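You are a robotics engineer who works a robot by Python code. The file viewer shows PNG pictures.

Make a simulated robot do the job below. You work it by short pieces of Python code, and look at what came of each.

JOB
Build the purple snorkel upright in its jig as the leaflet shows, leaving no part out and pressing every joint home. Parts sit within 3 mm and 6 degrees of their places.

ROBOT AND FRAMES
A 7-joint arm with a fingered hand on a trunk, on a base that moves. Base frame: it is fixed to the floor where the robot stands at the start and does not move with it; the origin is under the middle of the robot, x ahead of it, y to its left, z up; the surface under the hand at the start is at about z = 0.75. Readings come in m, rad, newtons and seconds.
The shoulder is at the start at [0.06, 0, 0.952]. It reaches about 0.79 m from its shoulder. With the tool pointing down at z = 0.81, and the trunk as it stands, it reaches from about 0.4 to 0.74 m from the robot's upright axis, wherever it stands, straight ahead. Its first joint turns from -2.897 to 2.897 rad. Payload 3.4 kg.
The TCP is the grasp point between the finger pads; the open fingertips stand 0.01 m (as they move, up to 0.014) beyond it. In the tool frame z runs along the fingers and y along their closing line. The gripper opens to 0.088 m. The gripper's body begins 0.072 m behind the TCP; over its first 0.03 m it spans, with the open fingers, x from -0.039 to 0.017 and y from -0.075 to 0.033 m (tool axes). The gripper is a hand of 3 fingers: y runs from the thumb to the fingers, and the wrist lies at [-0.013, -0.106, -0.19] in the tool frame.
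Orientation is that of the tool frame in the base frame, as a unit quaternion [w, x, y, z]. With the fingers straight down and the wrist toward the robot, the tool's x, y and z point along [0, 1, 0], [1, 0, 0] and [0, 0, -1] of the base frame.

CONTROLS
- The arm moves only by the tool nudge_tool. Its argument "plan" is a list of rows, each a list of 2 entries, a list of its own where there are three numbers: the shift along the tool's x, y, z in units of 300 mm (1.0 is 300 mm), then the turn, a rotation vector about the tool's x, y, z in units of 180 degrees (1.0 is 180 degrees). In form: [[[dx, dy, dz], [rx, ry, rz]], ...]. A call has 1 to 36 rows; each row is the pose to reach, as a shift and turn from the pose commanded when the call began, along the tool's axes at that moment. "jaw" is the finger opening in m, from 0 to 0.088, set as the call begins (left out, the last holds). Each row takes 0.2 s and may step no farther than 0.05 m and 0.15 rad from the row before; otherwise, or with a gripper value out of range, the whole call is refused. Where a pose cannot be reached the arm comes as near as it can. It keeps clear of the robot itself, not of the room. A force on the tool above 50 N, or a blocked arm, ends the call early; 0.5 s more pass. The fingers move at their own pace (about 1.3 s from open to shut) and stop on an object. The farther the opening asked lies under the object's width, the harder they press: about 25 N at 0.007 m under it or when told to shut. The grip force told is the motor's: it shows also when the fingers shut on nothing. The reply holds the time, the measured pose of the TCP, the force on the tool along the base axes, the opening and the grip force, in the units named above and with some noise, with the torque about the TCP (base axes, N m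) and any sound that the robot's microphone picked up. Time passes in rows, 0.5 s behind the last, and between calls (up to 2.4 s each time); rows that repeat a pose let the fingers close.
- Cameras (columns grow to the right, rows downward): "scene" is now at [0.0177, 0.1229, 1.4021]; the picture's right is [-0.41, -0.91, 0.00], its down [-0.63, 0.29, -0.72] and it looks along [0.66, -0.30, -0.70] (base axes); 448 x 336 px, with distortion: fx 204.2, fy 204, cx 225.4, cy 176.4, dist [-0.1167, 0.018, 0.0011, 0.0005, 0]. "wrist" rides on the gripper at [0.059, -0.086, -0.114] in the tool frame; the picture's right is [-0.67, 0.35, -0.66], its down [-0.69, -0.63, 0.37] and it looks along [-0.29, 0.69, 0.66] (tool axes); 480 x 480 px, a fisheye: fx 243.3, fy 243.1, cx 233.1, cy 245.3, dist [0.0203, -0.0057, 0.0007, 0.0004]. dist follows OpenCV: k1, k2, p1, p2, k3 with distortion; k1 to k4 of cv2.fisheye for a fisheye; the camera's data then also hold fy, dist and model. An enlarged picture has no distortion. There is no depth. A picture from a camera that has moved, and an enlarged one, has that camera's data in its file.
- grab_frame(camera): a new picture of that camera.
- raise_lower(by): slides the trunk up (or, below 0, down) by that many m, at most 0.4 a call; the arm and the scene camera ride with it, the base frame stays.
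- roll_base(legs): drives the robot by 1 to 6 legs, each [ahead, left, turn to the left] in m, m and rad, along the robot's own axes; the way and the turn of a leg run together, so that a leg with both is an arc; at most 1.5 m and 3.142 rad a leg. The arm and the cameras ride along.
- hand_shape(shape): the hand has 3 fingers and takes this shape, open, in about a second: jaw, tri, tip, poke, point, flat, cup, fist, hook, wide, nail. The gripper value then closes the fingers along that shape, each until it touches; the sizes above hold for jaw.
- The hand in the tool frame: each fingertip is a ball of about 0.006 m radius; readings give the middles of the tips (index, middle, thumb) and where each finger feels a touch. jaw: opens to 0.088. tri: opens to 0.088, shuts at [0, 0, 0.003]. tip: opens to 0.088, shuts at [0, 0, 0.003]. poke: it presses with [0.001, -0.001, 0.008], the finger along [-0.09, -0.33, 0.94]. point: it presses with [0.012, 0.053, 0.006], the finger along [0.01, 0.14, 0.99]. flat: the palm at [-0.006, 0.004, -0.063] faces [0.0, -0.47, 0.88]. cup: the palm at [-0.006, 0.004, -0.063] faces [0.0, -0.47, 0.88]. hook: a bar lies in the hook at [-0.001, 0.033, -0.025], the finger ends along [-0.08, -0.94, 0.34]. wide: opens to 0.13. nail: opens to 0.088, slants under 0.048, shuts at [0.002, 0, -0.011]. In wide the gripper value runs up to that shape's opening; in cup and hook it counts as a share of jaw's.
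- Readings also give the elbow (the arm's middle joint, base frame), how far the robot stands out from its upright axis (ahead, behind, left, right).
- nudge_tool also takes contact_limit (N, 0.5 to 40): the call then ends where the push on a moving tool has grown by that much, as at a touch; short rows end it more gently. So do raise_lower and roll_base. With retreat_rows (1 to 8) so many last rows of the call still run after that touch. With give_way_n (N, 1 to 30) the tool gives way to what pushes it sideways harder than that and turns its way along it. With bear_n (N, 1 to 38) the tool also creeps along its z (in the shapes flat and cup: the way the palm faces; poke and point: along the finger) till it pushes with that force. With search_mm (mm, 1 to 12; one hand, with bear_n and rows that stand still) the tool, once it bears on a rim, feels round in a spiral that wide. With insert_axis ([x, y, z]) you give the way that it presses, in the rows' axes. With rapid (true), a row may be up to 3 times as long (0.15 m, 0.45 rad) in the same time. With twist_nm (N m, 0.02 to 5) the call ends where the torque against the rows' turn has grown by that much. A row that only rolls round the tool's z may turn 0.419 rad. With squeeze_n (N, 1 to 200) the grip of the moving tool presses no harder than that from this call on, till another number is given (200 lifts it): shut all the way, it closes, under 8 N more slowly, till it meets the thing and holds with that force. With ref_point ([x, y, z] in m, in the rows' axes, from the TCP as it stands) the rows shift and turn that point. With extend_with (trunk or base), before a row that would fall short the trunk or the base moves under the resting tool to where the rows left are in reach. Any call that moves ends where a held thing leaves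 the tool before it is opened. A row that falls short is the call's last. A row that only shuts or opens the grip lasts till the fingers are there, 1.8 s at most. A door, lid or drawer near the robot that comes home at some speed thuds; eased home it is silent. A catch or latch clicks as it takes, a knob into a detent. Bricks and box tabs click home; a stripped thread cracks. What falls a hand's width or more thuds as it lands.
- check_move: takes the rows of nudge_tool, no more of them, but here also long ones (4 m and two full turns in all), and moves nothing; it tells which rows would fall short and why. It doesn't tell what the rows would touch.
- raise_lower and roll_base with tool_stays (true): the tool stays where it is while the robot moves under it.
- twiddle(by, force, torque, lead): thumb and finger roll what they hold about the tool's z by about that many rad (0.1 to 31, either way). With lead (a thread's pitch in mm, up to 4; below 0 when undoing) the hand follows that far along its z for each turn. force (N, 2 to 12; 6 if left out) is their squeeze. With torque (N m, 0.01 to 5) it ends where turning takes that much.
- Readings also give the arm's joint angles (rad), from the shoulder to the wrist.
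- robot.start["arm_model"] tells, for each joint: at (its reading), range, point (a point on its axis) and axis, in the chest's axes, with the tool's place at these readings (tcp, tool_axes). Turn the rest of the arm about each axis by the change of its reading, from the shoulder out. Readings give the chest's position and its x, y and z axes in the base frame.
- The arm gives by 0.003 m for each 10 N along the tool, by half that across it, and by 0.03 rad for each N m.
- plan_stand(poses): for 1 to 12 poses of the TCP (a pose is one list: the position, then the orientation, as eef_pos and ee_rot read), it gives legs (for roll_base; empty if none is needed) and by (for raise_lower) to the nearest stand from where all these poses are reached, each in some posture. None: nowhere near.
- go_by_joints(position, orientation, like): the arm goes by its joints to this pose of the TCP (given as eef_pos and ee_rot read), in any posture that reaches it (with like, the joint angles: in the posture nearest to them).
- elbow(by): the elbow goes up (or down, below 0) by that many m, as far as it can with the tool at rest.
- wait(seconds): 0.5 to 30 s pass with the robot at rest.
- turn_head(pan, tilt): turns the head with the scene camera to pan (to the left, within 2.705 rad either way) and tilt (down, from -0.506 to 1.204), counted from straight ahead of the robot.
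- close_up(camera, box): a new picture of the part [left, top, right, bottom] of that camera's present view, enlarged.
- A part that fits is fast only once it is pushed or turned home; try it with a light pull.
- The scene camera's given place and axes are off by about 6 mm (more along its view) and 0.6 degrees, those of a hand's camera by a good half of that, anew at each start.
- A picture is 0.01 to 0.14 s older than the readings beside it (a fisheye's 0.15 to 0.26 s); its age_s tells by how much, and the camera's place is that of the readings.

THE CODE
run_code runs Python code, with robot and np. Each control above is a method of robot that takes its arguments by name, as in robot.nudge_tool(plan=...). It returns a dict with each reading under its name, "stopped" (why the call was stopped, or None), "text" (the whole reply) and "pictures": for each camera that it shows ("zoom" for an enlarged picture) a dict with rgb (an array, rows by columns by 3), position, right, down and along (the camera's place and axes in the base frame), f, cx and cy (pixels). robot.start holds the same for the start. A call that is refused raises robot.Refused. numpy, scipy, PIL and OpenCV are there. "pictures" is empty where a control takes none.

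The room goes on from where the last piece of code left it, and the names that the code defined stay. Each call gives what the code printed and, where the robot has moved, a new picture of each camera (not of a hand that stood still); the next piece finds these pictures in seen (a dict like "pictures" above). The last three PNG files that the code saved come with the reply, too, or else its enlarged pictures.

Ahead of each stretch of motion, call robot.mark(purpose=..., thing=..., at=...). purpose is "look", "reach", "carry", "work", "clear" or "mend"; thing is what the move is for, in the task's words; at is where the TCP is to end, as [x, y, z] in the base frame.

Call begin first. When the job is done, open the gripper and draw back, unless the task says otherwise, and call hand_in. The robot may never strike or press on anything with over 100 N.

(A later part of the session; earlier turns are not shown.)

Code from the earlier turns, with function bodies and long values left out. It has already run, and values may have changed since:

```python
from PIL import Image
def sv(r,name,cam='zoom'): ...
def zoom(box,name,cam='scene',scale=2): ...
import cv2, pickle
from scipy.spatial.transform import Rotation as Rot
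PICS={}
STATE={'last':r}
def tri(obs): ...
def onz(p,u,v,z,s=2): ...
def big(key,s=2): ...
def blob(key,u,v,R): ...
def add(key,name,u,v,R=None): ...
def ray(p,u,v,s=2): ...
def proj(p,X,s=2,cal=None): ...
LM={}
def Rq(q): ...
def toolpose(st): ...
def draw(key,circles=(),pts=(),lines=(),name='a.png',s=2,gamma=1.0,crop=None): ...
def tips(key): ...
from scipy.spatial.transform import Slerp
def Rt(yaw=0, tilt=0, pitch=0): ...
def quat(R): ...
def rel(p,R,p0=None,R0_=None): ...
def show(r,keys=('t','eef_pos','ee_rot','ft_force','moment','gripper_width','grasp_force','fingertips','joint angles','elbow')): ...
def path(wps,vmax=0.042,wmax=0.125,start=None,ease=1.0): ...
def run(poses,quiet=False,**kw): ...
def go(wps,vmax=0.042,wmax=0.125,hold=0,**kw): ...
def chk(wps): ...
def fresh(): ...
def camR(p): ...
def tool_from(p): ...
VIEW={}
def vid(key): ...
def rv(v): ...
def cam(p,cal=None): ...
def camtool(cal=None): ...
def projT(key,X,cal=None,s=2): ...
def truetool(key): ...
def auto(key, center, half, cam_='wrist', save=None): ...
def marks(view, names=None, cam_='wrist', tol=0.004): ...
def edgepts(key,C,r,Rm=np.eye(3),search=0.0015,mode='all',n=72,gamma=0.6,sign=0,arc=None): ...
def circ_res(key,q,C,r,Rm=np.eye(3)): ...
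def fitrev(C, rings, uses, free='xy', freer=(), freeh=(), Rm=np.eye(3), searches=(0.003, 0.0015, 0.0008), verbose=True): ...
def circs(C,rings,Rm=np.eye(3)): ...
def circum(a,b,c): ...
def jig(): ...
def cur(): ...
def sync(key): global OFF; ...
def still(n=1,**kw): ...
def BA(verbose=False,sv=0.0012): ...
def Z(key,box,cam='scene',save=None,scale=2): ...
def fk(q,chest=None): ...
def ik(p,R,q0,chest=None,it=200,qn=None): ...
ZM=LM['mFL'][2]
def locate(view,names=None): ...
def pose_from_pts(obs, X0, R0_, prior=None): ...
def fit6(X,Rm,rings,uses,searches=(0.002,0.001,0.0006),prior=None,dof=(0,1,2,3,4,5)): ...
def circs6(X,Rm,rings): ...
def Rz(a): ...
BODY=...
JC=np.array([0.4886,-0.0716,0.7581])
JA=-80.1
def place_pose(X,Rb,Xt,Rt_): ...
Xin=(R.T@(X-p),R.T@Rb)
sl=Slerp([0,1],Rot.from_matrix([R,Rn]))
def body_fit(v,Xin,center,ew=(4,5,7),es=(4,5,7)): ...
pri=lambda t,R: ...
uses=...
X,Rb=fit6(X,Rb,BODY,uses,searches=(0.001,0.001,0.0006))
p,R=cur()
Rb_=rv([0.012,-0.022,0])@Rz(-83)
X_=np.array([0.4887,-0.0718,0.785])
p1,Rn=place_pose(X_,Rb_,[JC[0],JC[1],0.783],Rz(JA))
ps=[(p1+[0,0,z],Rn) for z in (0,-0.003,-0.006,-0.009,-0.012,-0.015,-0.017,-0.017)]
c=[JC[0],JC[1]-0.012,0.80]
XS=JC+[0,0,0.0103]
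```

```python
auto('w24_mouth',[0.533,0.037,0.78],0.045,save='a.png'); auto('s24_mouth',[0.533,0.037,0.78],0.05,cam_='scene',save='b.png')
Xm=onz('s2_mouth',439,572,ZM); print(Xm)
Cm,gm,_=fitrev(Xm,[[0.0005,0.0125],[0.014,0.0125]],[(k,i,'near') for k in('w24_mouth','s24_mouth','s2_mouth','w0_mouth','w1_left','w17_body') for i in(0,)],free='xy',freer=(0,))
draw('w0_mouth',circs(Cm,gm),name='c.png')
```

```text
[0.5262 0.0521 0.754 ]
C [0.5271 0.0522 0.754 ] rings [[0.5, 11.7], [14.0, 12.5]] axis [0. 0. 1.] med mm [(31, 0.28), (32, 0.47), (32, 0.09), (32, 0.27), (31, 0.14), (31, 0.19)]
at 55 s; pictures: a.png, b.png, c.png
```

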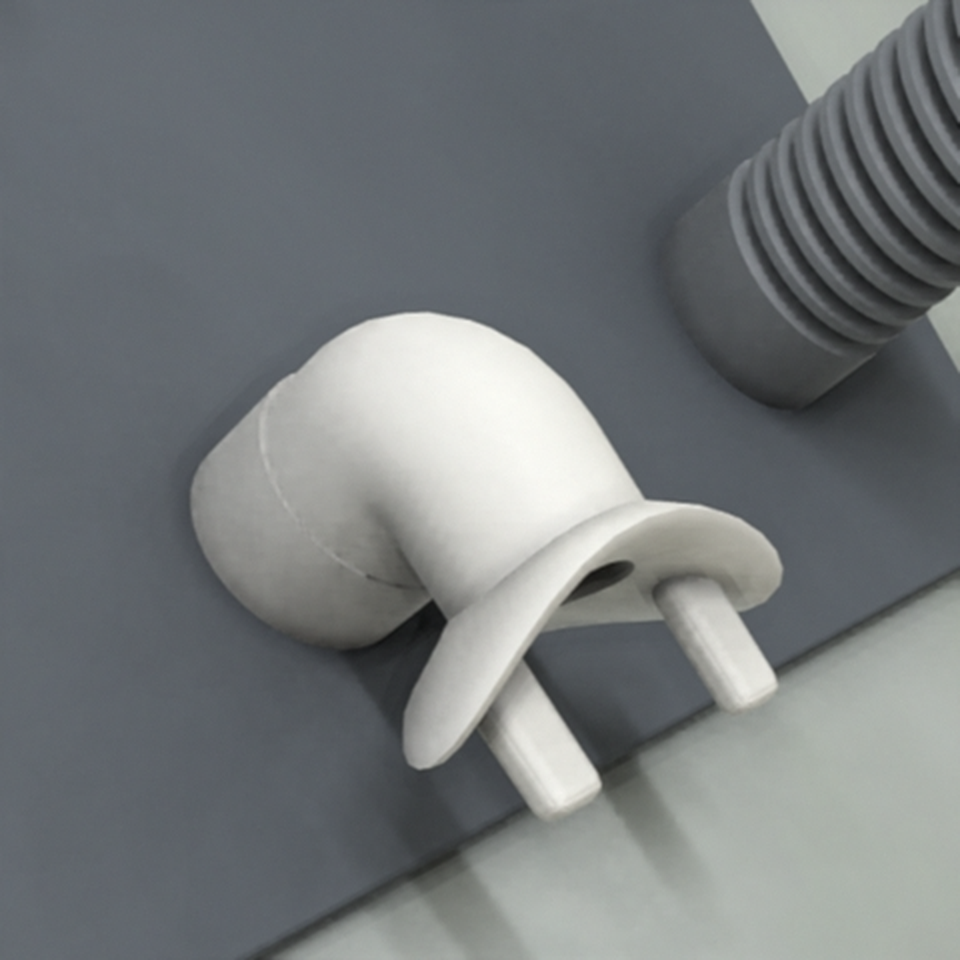

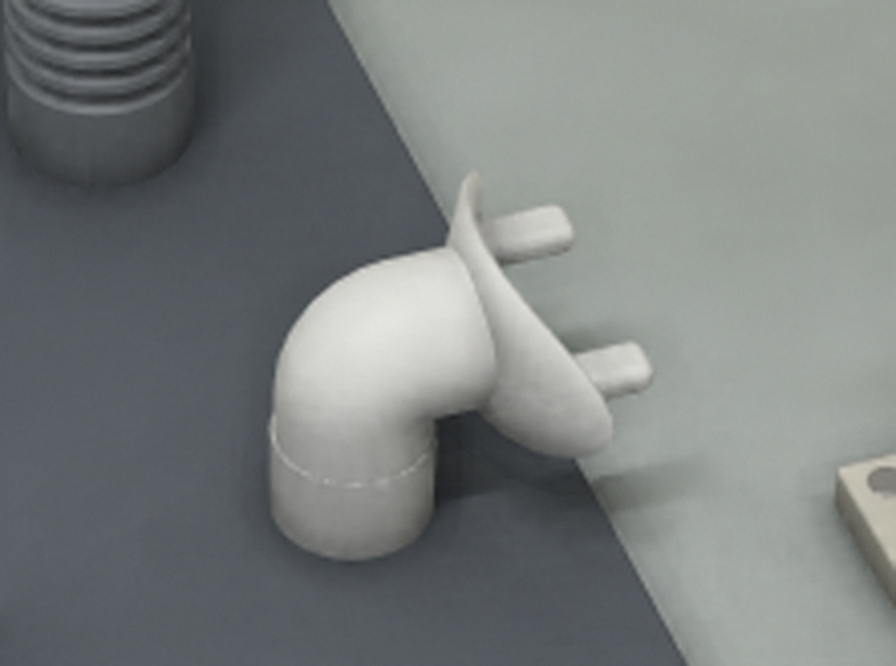

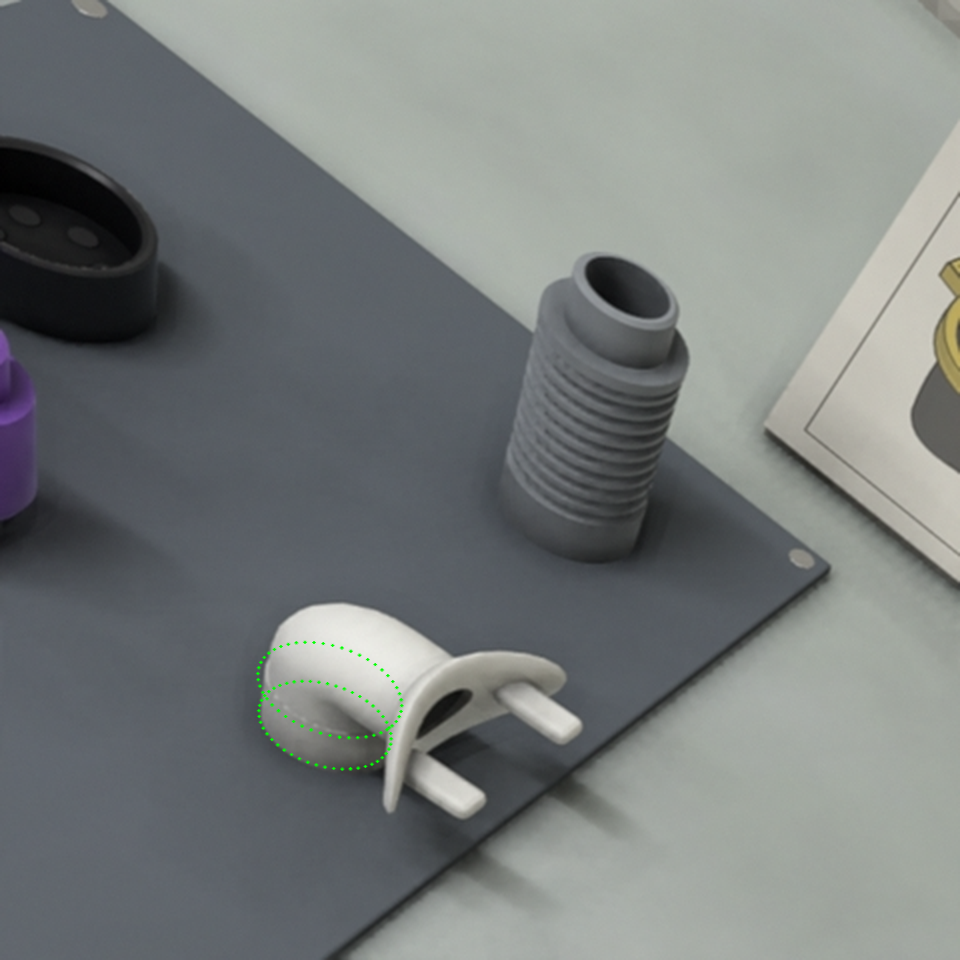

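```python
tN,e1=tri([('w24_mouth',574,798),('s24_mouth',643,362),('w0_mouth',475,801)]); tF,e2=tri([('w24_mouth',754,693),('s24_mouth',566,224),('w0_mouth',571,729)])
print(tN,e1,tF,e2); mid=(tN+tF)/2; d=mid-Cm; print('dir',np.degrees(np.arctan2(d[1],d[0])),np.degrees(np.arctan2(*(tF-tN)[1::-1]))-90,Rz(80)@(tN-Cm),Rz(80)@(tF-Cm))
def elbow_c(X,Rb,h0=0.020,rb=0.013,r=0.0115,end=0.023):
    out=[(X+Rb@[0,0,0.0005],0.0118,Rb),(X+Rb@[0,0,0.0135],0.0118,Rb)]
    for a in (0,22.5,45,67.5,90):
        Ra=Rot.from_euler('y',a,degrees=True).as_matrix(); t=np.radians(a)
        out.append((X+Rb@[rb*(1-np.cos(t)),0,h0+rb*np.sin(t)],r,Rb@Ra))
    out.append((X+Rb@[end,0,h0+rb],r,Rb@Ra)); return out
hh=mid[2]-Cm[2]; print(hh)
draw('w24_mouth',elbow_c(Cm,Rz(-80),h0=hh-0.014,rb=0.014),name='a.png'); draw('s24_mouth',elbow_c(Cm,Rz(-80),h0=hh-0.014,rb=0.014),name='b.png')
```

```text
[0.5196 0.0106 0.7843] [0.26, 0.58, 0.67] [0.5505 0.0161 0.7846] [0.46, 0.51, 0.46]
dir -78.4187751913241 -79.8482166808688 [ 0.0397 -0.0146  0.0302] [0.0396 0.0168 0.0306]
0.030417019404869072
at 55 s; pictures: a.png, b.png
```

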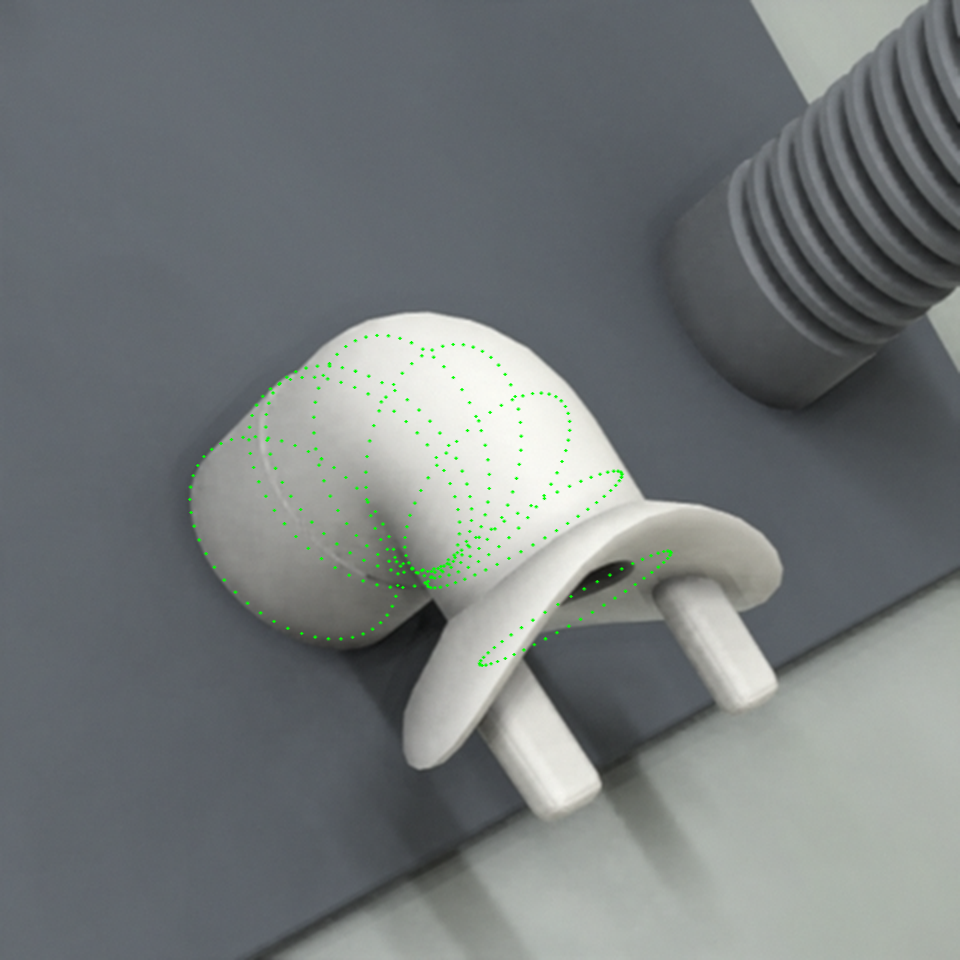

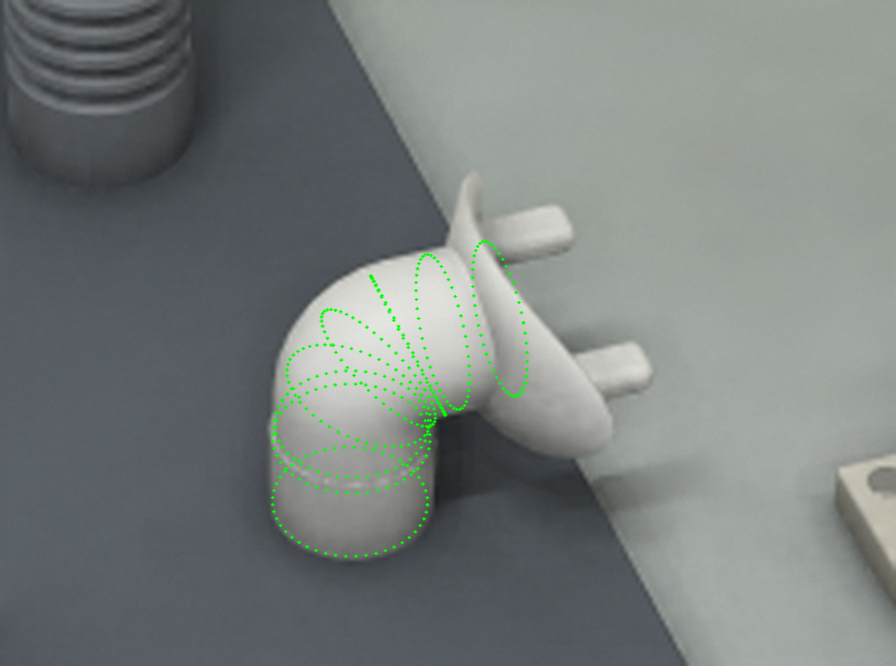

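```python
Cm=np.array([0.5278,0.0518,ZM]); MY=-80.0
p,R=cur()
robot.mark(purpose='clear',thing='purple body',at=list(map(float,p+[0,0,0.03])))
r=run([(p+[0,0,0.001],R),(p+[0,0,0.002],R),(p+[0,-0.001,0.003],R)],jaw=0.044,quiet=True); print(r['gripper_width'],r['ft_force'],r.get('touch'),r['stopped'])
RM=Rt(MY+90,0); GM=Cm+Rz(MY)@[0.001,0,0.022]-RM@[0.0005,-0.0005,0.003]
robot.mark(purpose='reach',thing='white mouthpiece',at=list(map(float,GM)))
p,R=cur()
r=go([(p+[0,0,0.025],R),(p+[0.008,0.035,0.04],Rt(14,-3)),(GM+[-0.005,-0.015,0.075],RM),(GM+[0,0.002,0.045],RM)],vmax=0.035)
r=robot.hand_shape(shape='tip'); STATE['last']=r; show(r)
locate('w25')
auto('w25_mouth',Cm+[0.003,-0.012,0.022],0.042); auto('w25_jig',[JC[0],JC[1]-0.012,0.80],0.06)
Cm,gm,_=fitrev(Cm,[[0.0005,0.0123],[0.015,0.0123]],[(k,i,'near') for k in('w25_mouth','w24_mouth','w17_body') for i in(0,)],free='xy',freer=(0,),searches=(0.0015,0.0007))
draw('w25_mouth',elbow_c(Cm,Rz(-80),h0=0.0185,rb=0.012,r=0.012,end=0.019),name='a.png'); draw('w25_jig',circs6(XS,Rz(JA),BODY[1:]),name='b.png')
```

```text
0.0377 [0.3, -0.4, -0.4] None None
t: 58.3
eef_pos: [0.5283, 0.0549, 0.8248]
ee_rot: [-0.001, 0.642, 0.767, 0.0]
ft_force: [-0.6, 0.0, 1.2]
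moment: [0.01, -0.03, -0.03]
gripper_width: 0.043
grasp_force: 0.0
fingertips: [[0.0055, 0.0285, 0.004], [-0.0087, 0.028, 0.003], [0.0001, -0.0298, 0.0023]]
joint angles: [0.23, 0.11, 0.316, 1.777, 0.056, 0.62, -0.141]
elbow: [0.1214, -0.0036, 1.0783]
joints allow a turn about the tool's z of: [2.094, -1.92]
rows 7 err mm [-1.1421  1.5085  0.669 ] deg [0.0736 0.0878 0.1395]
t: 59.2
eef_pos: [0.5283, 0.0547, 0.825]
ee_rot: [0.0, 0.642, 0.767, 0.001]
ft_force: [-0.5, 0.3, 0.2]
moment: [-0.02, 0.03, -0.01]
gripper_width: 0.0744
grasp_force: 0.1
fingertips: [[0.0006, 0.0487, 0.0023], [-0.0064, -0.0045, -0.0355], [-0.0004, -0.0495, 0.001]]
joint angles: [0.232, 0.108, 0.314, 1.777, 0.058, 0.62, -0.143]
elbow: [0.121, -0.001, 1.0794]
[('mFL', [-0.1, -0.6], 0.88), ('mNR', [0.0, -0.5], 0.88), ('rFL', [-0.4, 0.3], 0.89), ('sFL', [-0.0, -0.4], 0.88), ('sNL', [0.1, -0.6], 0.95), ('sNR', [0.2, -0.4], 0.91), ('tFL', [-0.0, 0.9], 0.88), ('uF', [-0.1, -0.4], 0.84), ('uN', [-0.1, -0.5], 0.89)]
cost 69.2 rms 0.39 cam in tool [ 0.0542 -0.083  -0.1125] jig [ 0.4887 -0.0717  0.7579] -80.06371746560278 mat 0.7538
OFF mm [-0.0877  0.5325  0.0839] rot diff deg [-0.0247  0.2509  0.157 ]
C [0.5279 0.0517 0.754 ] rings [[0.5, 12.6], [15.0, 12.3]] axis [0. 0. 1.] med mm [(29, 0.08), (31, 0.16), (31, 0.33)]
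at 64 s; pictures: scene, wrist, a.png, b.png
```

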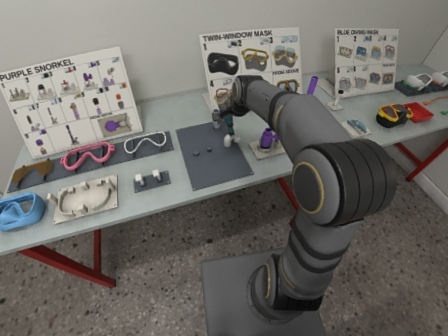

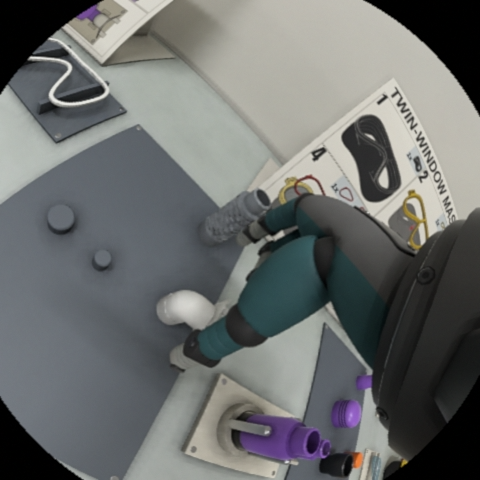

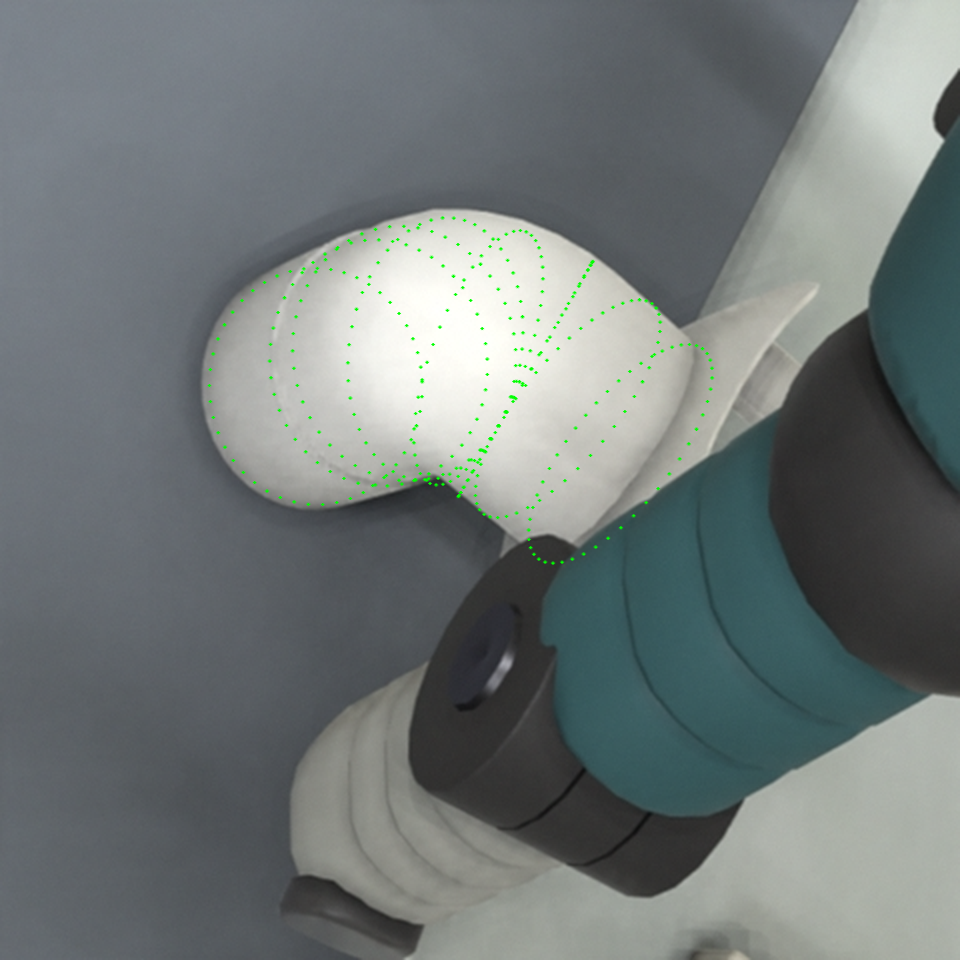

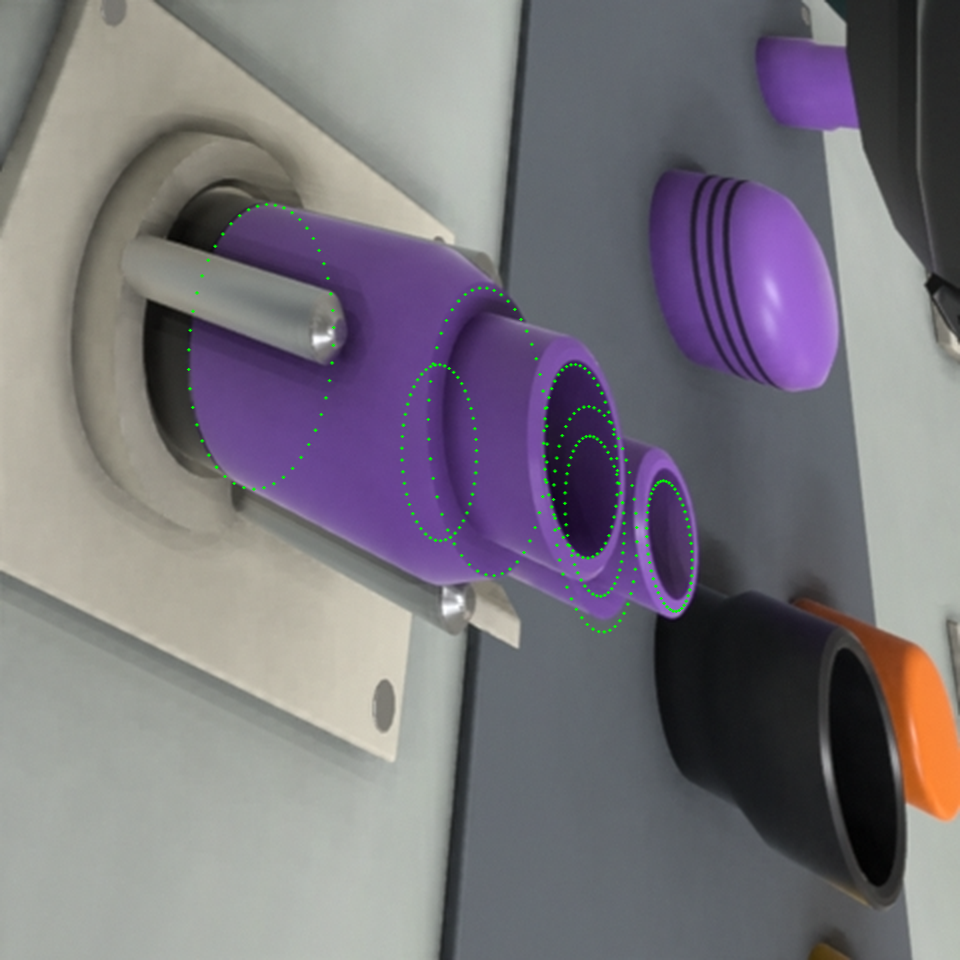

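```python
ZM=LM['mFL'][2]; Cm[2]=ZM
GM=Cm+Rz(MY)@[0.001,0,0.022]-RM@[0.0005,-0.0005,0.003]
r=go([(GM+[0,0,0.02],RM),(GM,RM)],vmax=0.02,jaw=0.04,hold=1)
locate('w26',['mFL','mNL','mNR','uN','uF','sFL','sNL','sNR'])
auto('w26_mouth',Cm+[0.003,-0.012,0.022],0.042); p,R=cur(); kt=R.T@(Cm+Rz(MY)@[0.001,0,0.022]-p); print('pinch point in tool',kt)
draw('w26_mouth',elbow_c(Cm,Rz(-80),h0=0.0185,rb=0.012,r=0.012,end=0.019),pts=tips('w26_mouth'),name='a.png')
```

```text
t: 67.6
eef_pos: [0.529, 0.05, 0.7775]
ee_rot: [-0.001, 0.642, 0.767, 0.0]
ft_force: [-0.3, 0.1, -0.1]
moment: [0.01, 0.02, -0.02]
gripper_width: 0.0403
grasp_force: 0.1
fingertips: [[-0.0005, 0.0255, 0.0029], [-0.0075, -0.003, -0.0402], [-0.0005, -0.0272, 0.002]]
joint angles: [0.236, 0.162, 0.309, 1.874, 0.063, 0.475, -0.173]
elbow: [0.1321, -0.0065, 1.0733]
joints allow a turn about the tool's z of: [0.0, -2.094]
rows 5 err mm [ 0.264   0.2055 -1.2659] deg [0.0736 0.0878 0.1395]
[('uN', [0.6, 0.6], 0.86), ('sFL', [-0.2, 0.3], 0.83), ('sNL', [-0.1, 0.1], 0.91)]
cost 72.0 rms 0.4 cam in tool [ 0.0542 -0.083  -0.1125] jig [ 0.4887 -0.0717  0.7579] -80.06259681801903 mat 0.7539
OFF mm [-0.0242 -0.1467 -0.1405] rot diff deg [-0.0785  0.0163  0.1124]
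pinch point in tool [ 0.001  -0.0007  0.0015]
at 68 s; pictures: scene, wrist, a.png
```

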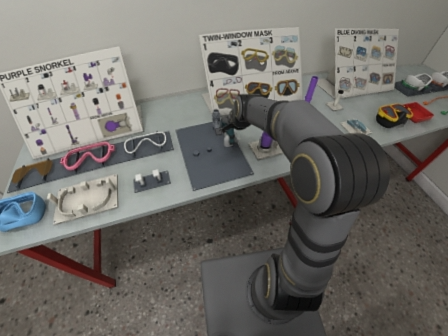

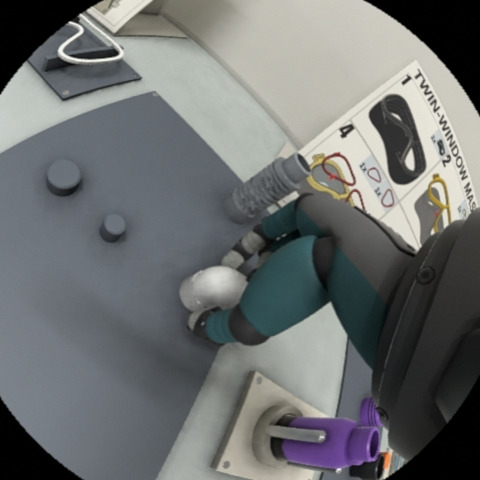

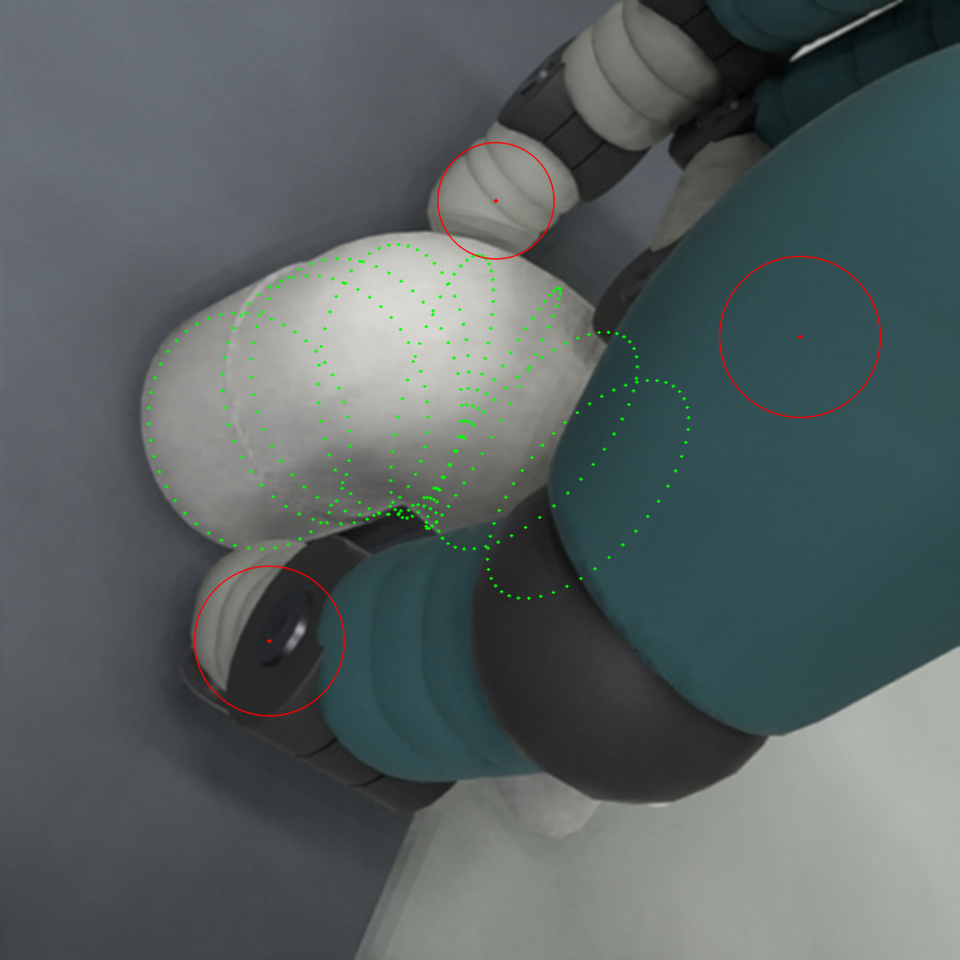

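```python
r=still(1,jaw=0.0,squeeze_n=10)
auto('w27_mouth',Cm+[0.003,-0.012,0.022],0.042); VIEW['w27']=VIEW['w26']
draw('w27_mouth',elbow_c(Cm,Rz(-80),h0=0.0185,rb=0.012,r=0.012,end=0.019),name='a.png')
auto('s27_mouth',Cm+[0.003,-0.012,0.022],0.05,cam_='scene'); VIEW['s27']=VIEW['s21']
draw('s27_mouth',elbow_c(Cm,Rz(-80),h0=0.0185,rb=0.012,r=0.012,end=0.019),pts=[(tN,0.001),(tF,0.001)],name='b.png')
```

```text
t: 69.2
eef_pos: [0.5291, 0.05, 0.7776]
ee_rot: [-0.001, 0.642, 0.767, 0.0]
ft_force: [0.4, -0.3, 0.5]
mean force: [0.09, 0.09, 0.09]
moment: [-0.01, -0.03, 0.04]
gripper_width: 0.0209
grasp_force: 10.0
fingertips: [[0.0016, 0.0137, 0.0034], [-0.007, -0.0037, -0.042], [-0.0001, -0.0166, 0.0026]]
touch: [[0.0004, 0.01, 0.0023], -, [0.0007, -0.0134, 0.0017]]
joint angles: [0.236, 0.162, 0.309, 1.873, 0.063, 0.475, -0.173]
elbow: [0.1321, -0.0065, 1.0733]
joints allow a turn about the tool's z of: [0.0, -2.094]
rows 1 err mm [0.1 0.  0.1] deg [0. 0. 0.]
at 69 s; pictures: scene, wrist, a.png, b.png
```

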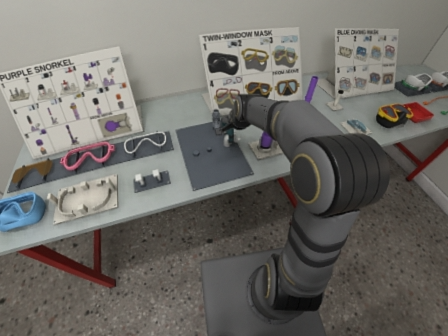

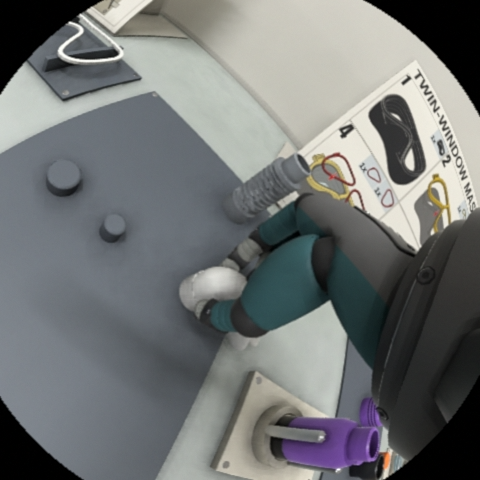

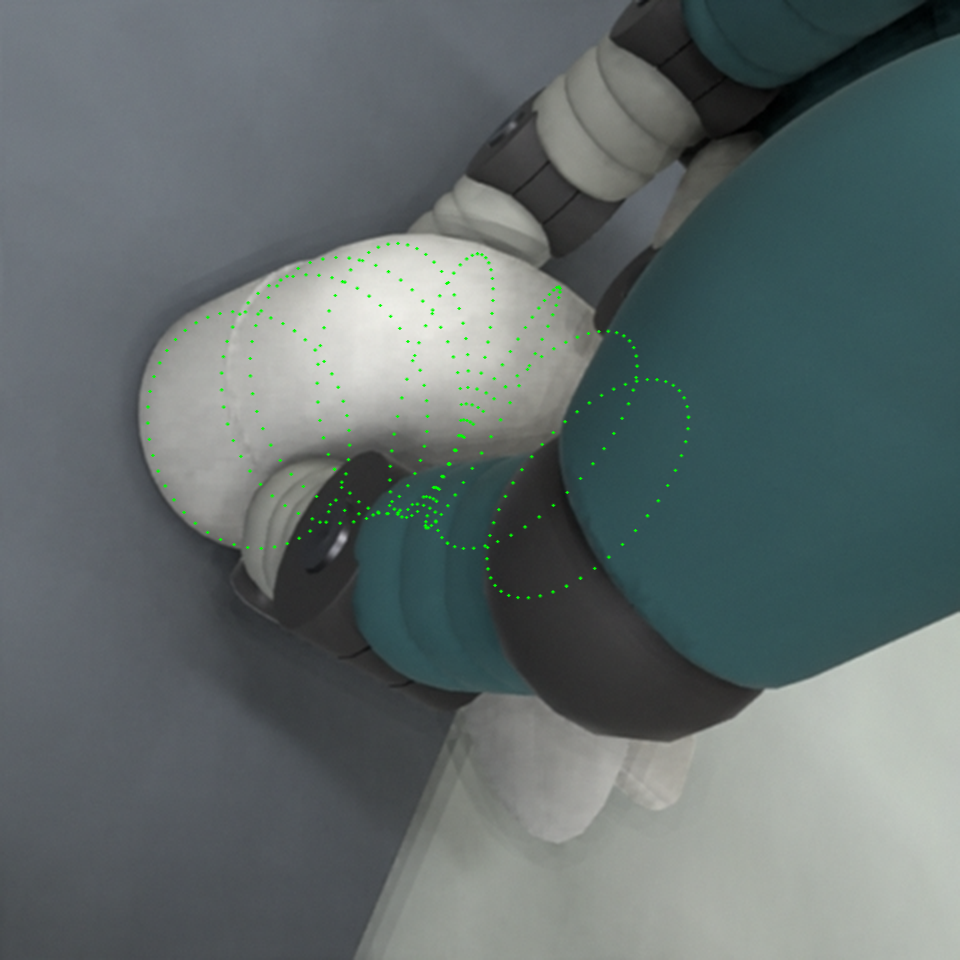

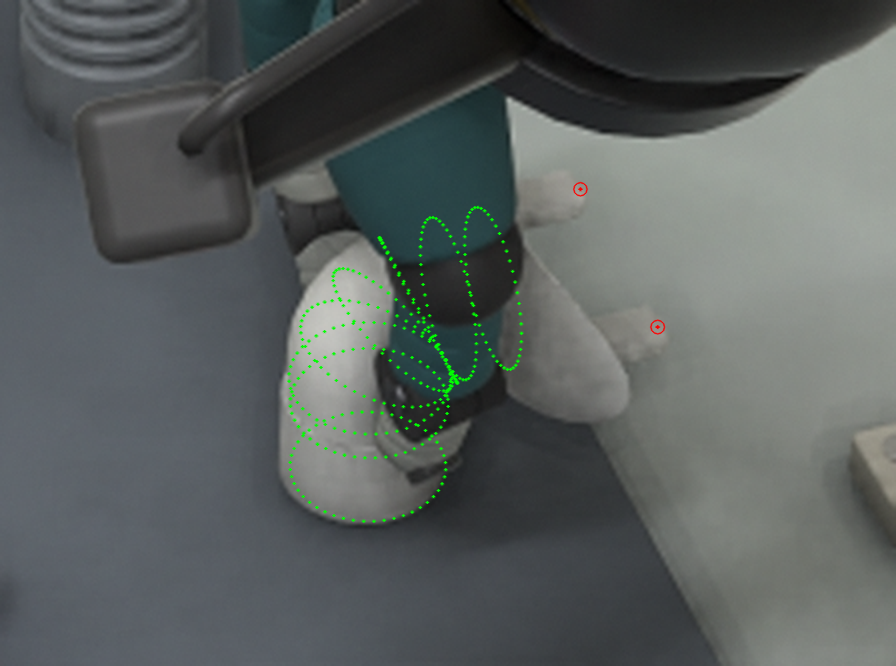

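```python
XS,RS=fit6(XS,Rz(JA+1),BODY,[('w25_jig',1,'near'),('w25_jig',2,'near'),('w25_jig',3,'all'),('w25_jig',6,'all'),('w24_held',1,'near'),('w24_held',6,'all'),('w24_held',5,'near'),('s24_held',6,'all'),('s24_held',1,'near')],searches=(0.001,0.0006),dof=(0,1,2,5))
SP=XS+RS@[0.046,0,0.0572]; print(SP)
p,R=cur(); Min=(R.T@(Cm-p),R.T@Rz(MY))
tg=SP+[0,0,0.008]+(p-Cm)
robot.mark(purpose='carry',thing='white mouthpiece',at=list(map(float,tg-[0,0,0.02])))
wp=[(p+[0,0,0.03],R),(p+[-0.002,-0.012,0.085],R),([0.512,-0.04,0.888],R),(tg+[0.002,0.018,0.022],R),(tg+[0,-0.002,0.002],R)]
r=go(wp,hold=2,vmax=0.036)
locate('w28',['sFL','sNL','sNR','mFR','mFL','rNL','mNR','tFL','tNL'])
auto('w28_held',SP+[0,-0.005,0.015],0.05,save='a.png'); auto('s28_held',SP+[0,0,0.015],0.06,cam_='scene',save='b.png'); VIEW['s28']=VIEW['s21']
```

```text
X [ 0.4886 -0.0715  0.7686] axis [0. 0. 1.] yaw -78.65 med [(25, 0.16), (31, 0.2), (72, 0.13), (72, 0.12), (30, 0.21), (72, 0.09), (31, 0.23), (72, 0.09), (32, 0.25)]
[ 0.4977 -0.1166  0.8258]
t: 71.5
eef_pos: [0.4992, -0.123, 0.8612]
ee_rot: [0.0, 0.642, 0.767, 0.001]
ft_force: [0.5, 0.4, -0.4]
mean force: [0.23, -0.28, -0.14]
moment: [-0.01, 0.03, -0.04]
gripper_width: 0.0196
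grasp_force: 10.1
fingertips: [[0.0005, 0.0141, 0.0029], [-0.0078, -0.003, -0.0489], [-0.0001, -0.0166, 0.0026]]
touch: [[0.0008, 0.0108, 0.0033], -, [0.0003, -0.0131, 0.0022]]
joint angles: [0.52, 0.103, 0.099, 1.663, 0.45, 0.874, -0.806]
elbow: [0.1133, -0.0253, 1.0789]
joints allow a turn about the tool's z of: [2.443, -1.396]
rows 11 err mm [ 0.3402 -2.6828  1.6886] deg [ 0.0143 -0.1614 -0.0001]
[('sFL', [-0.6, -1.1], 0.91), ('sNR', [-0.8, -0.9], 0.96), ('mFR', [-0.7, -1.7], 0.94), ('mFL', [-1.0, -2.8], 0.86), ('tFL', [-0.5, -3.1], 0.92), ('tNL', [-1.0, -3.0], 0.91)]
cost 78.6 rms 0.39 cam in tool [ 0.0542 -0.083  -0.1125] jig [ 0.4887 -0.0718  0.7579] -80.06455084535654 mat 0.7539
OFF mm [ 0.7065  0.6569 -0.1045] rot diff deg [0.0509 0.084  0.1777]
at 72 s; pictures: scene, wrist, a.png, b.png
```

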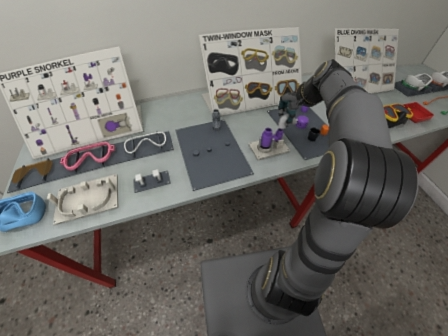

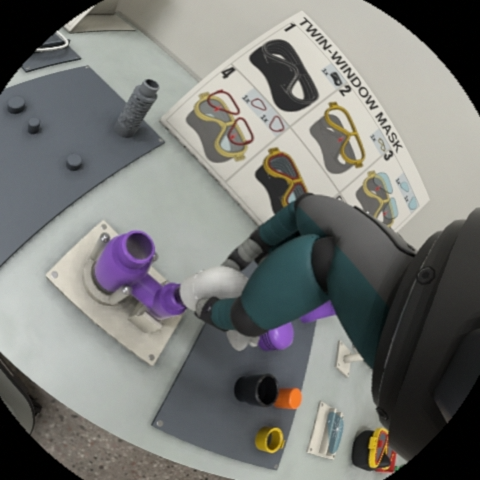

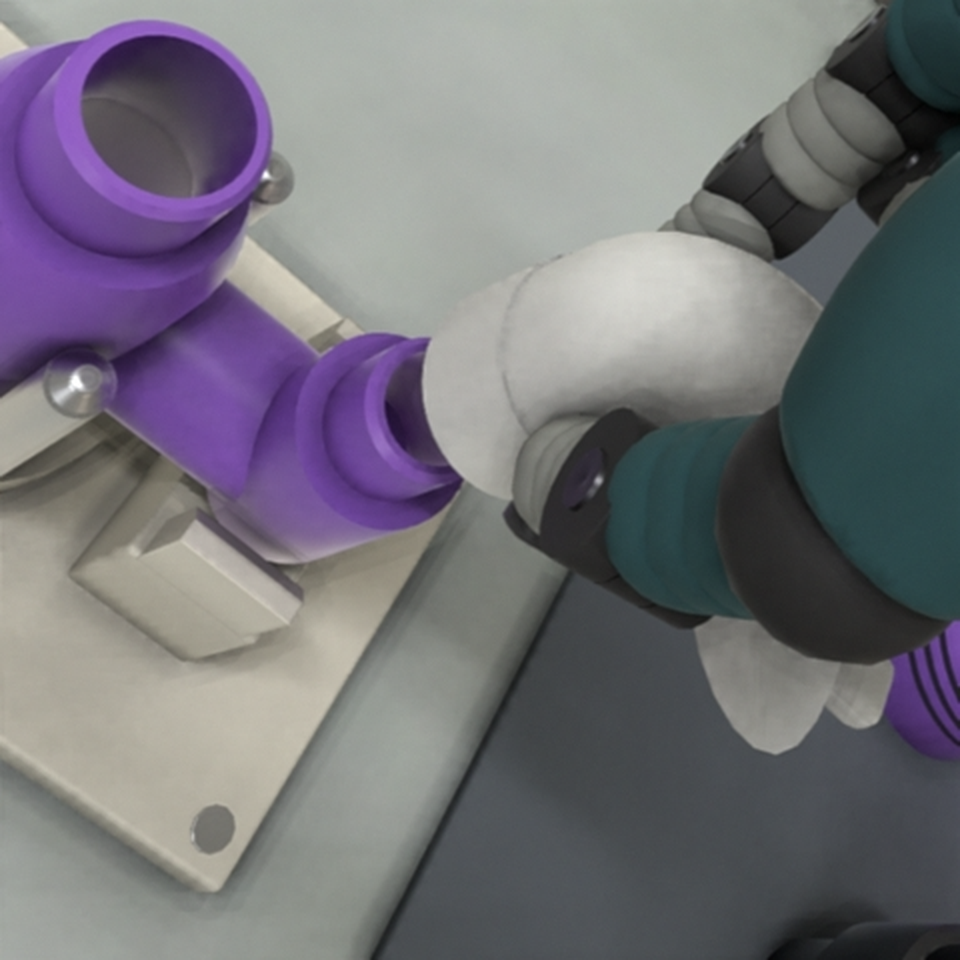

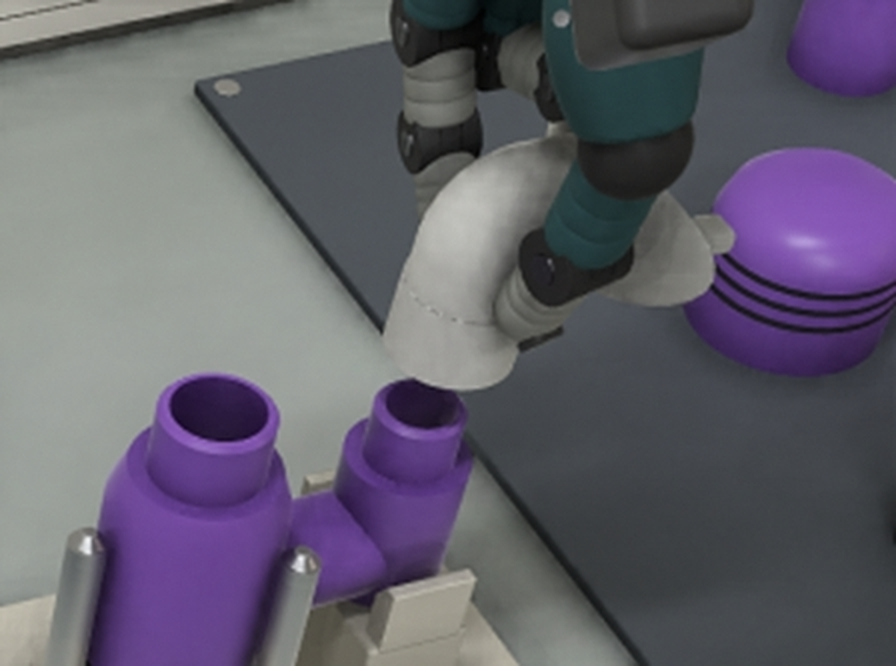

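```python
def warp(k_from,k_to,s=2):
    a,b=PICS[k_from],PICS[k_to]; sc=b['f']/a['f']
    M=np.array([[sc*s,0,(b['cx']-a['cx']*sc+0.5)*s-0.5],[0,sc*s,(b['cy']-a['cy']*sc+0.5)*s-0.5]])
    return cv2.warpAffine(a['rgb'],M,(b['rgb'].shape[1]*s,b['rgb'].shape[0]*s),flags=cv2.INTER_CUBIC)
def edges_over(k_from,k_to,name='a.png'):
    w=warp(k_from,k_to); e=cv2.Canny(cv2.GaussianBlur(w,(0,0),1.5),20,45); im=big(k_to).copy(); im[e>0]=(255,0,0); Image.fromarray(im).save(name)
edges_over('w27_mouth','w28_held')
MOUTH=[([0,0,0.0005],0.0125),([0,0,0.0148],0.0124)]
X0,R0m=fit6(Cm,Rz(MY),MOUTH,[('w27_mouth',0,'near'),('w27_mouth',1,'near',dict(arc=(90,170)))],dof=(0,1),searches=(0.001,0.0006))
p7,R7=truetool('w27_mouth'); Min=(R7.T@(X0-p7),R7.T@R0m); print(Min[0])
p,R=cur(); X,Rm=p+R@Min[0],R@Min[1]
XS2,RS2=fit6(XS,RS,BODY,[('w28_held',3,'all'),('w28_held',2,'near'),('w28_held',5,'near'),('w28_held',7,'near'),('w28_held',6,'near'),('s28_held',3,'all'),('s28_held',6,'near'),('s28_held',5,'near')],dof=(0,1,5),searches=(0.001,0.0006))
SP2=XS2+RS2@[0.046,0,0.0572]; print('spigot',SP2,'socket',X,SP2-X)
tabs=[(X+Rm@Rz(-MY)@(t-Cm),0.001) for t in(tN,tF)]
draw('w28_held',circs6(X,Rm,MOUTH)+circs6(XS2,RS2,BODY[2:]),pts=tabs,name='b.png'); draw('s28_held',circs6(X,Rm,MOUTH)+circs6(XS2,RS2,BODY[2:]),pts=tabs,name='c.png')
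```

```text
X [0.528  0.0522 0.7538] axis [0. 0. 1.] yaw -80.0 med [(29, 0.01), (2, 0.23)]
[ 0.0025 -0.0006  0.0236]
X [ 0.4885 -0.0717  0.7686] axis [0. 0. 1.] yaw -78.74 med [(72, 0.18), (15, 0.39), (30, 0.06), (30, 0.09), (31, 0.08), (72, 0.11), (33, 0.06), (31, 0.17)]
spigot [ 0.4974 -0.1168  0.8258] socket [ 0.4989 -0.12    0.8375] [-0.0015  0.0031 -0.0117]
at 72 s; pictures: a.png, b.png, c.png
```

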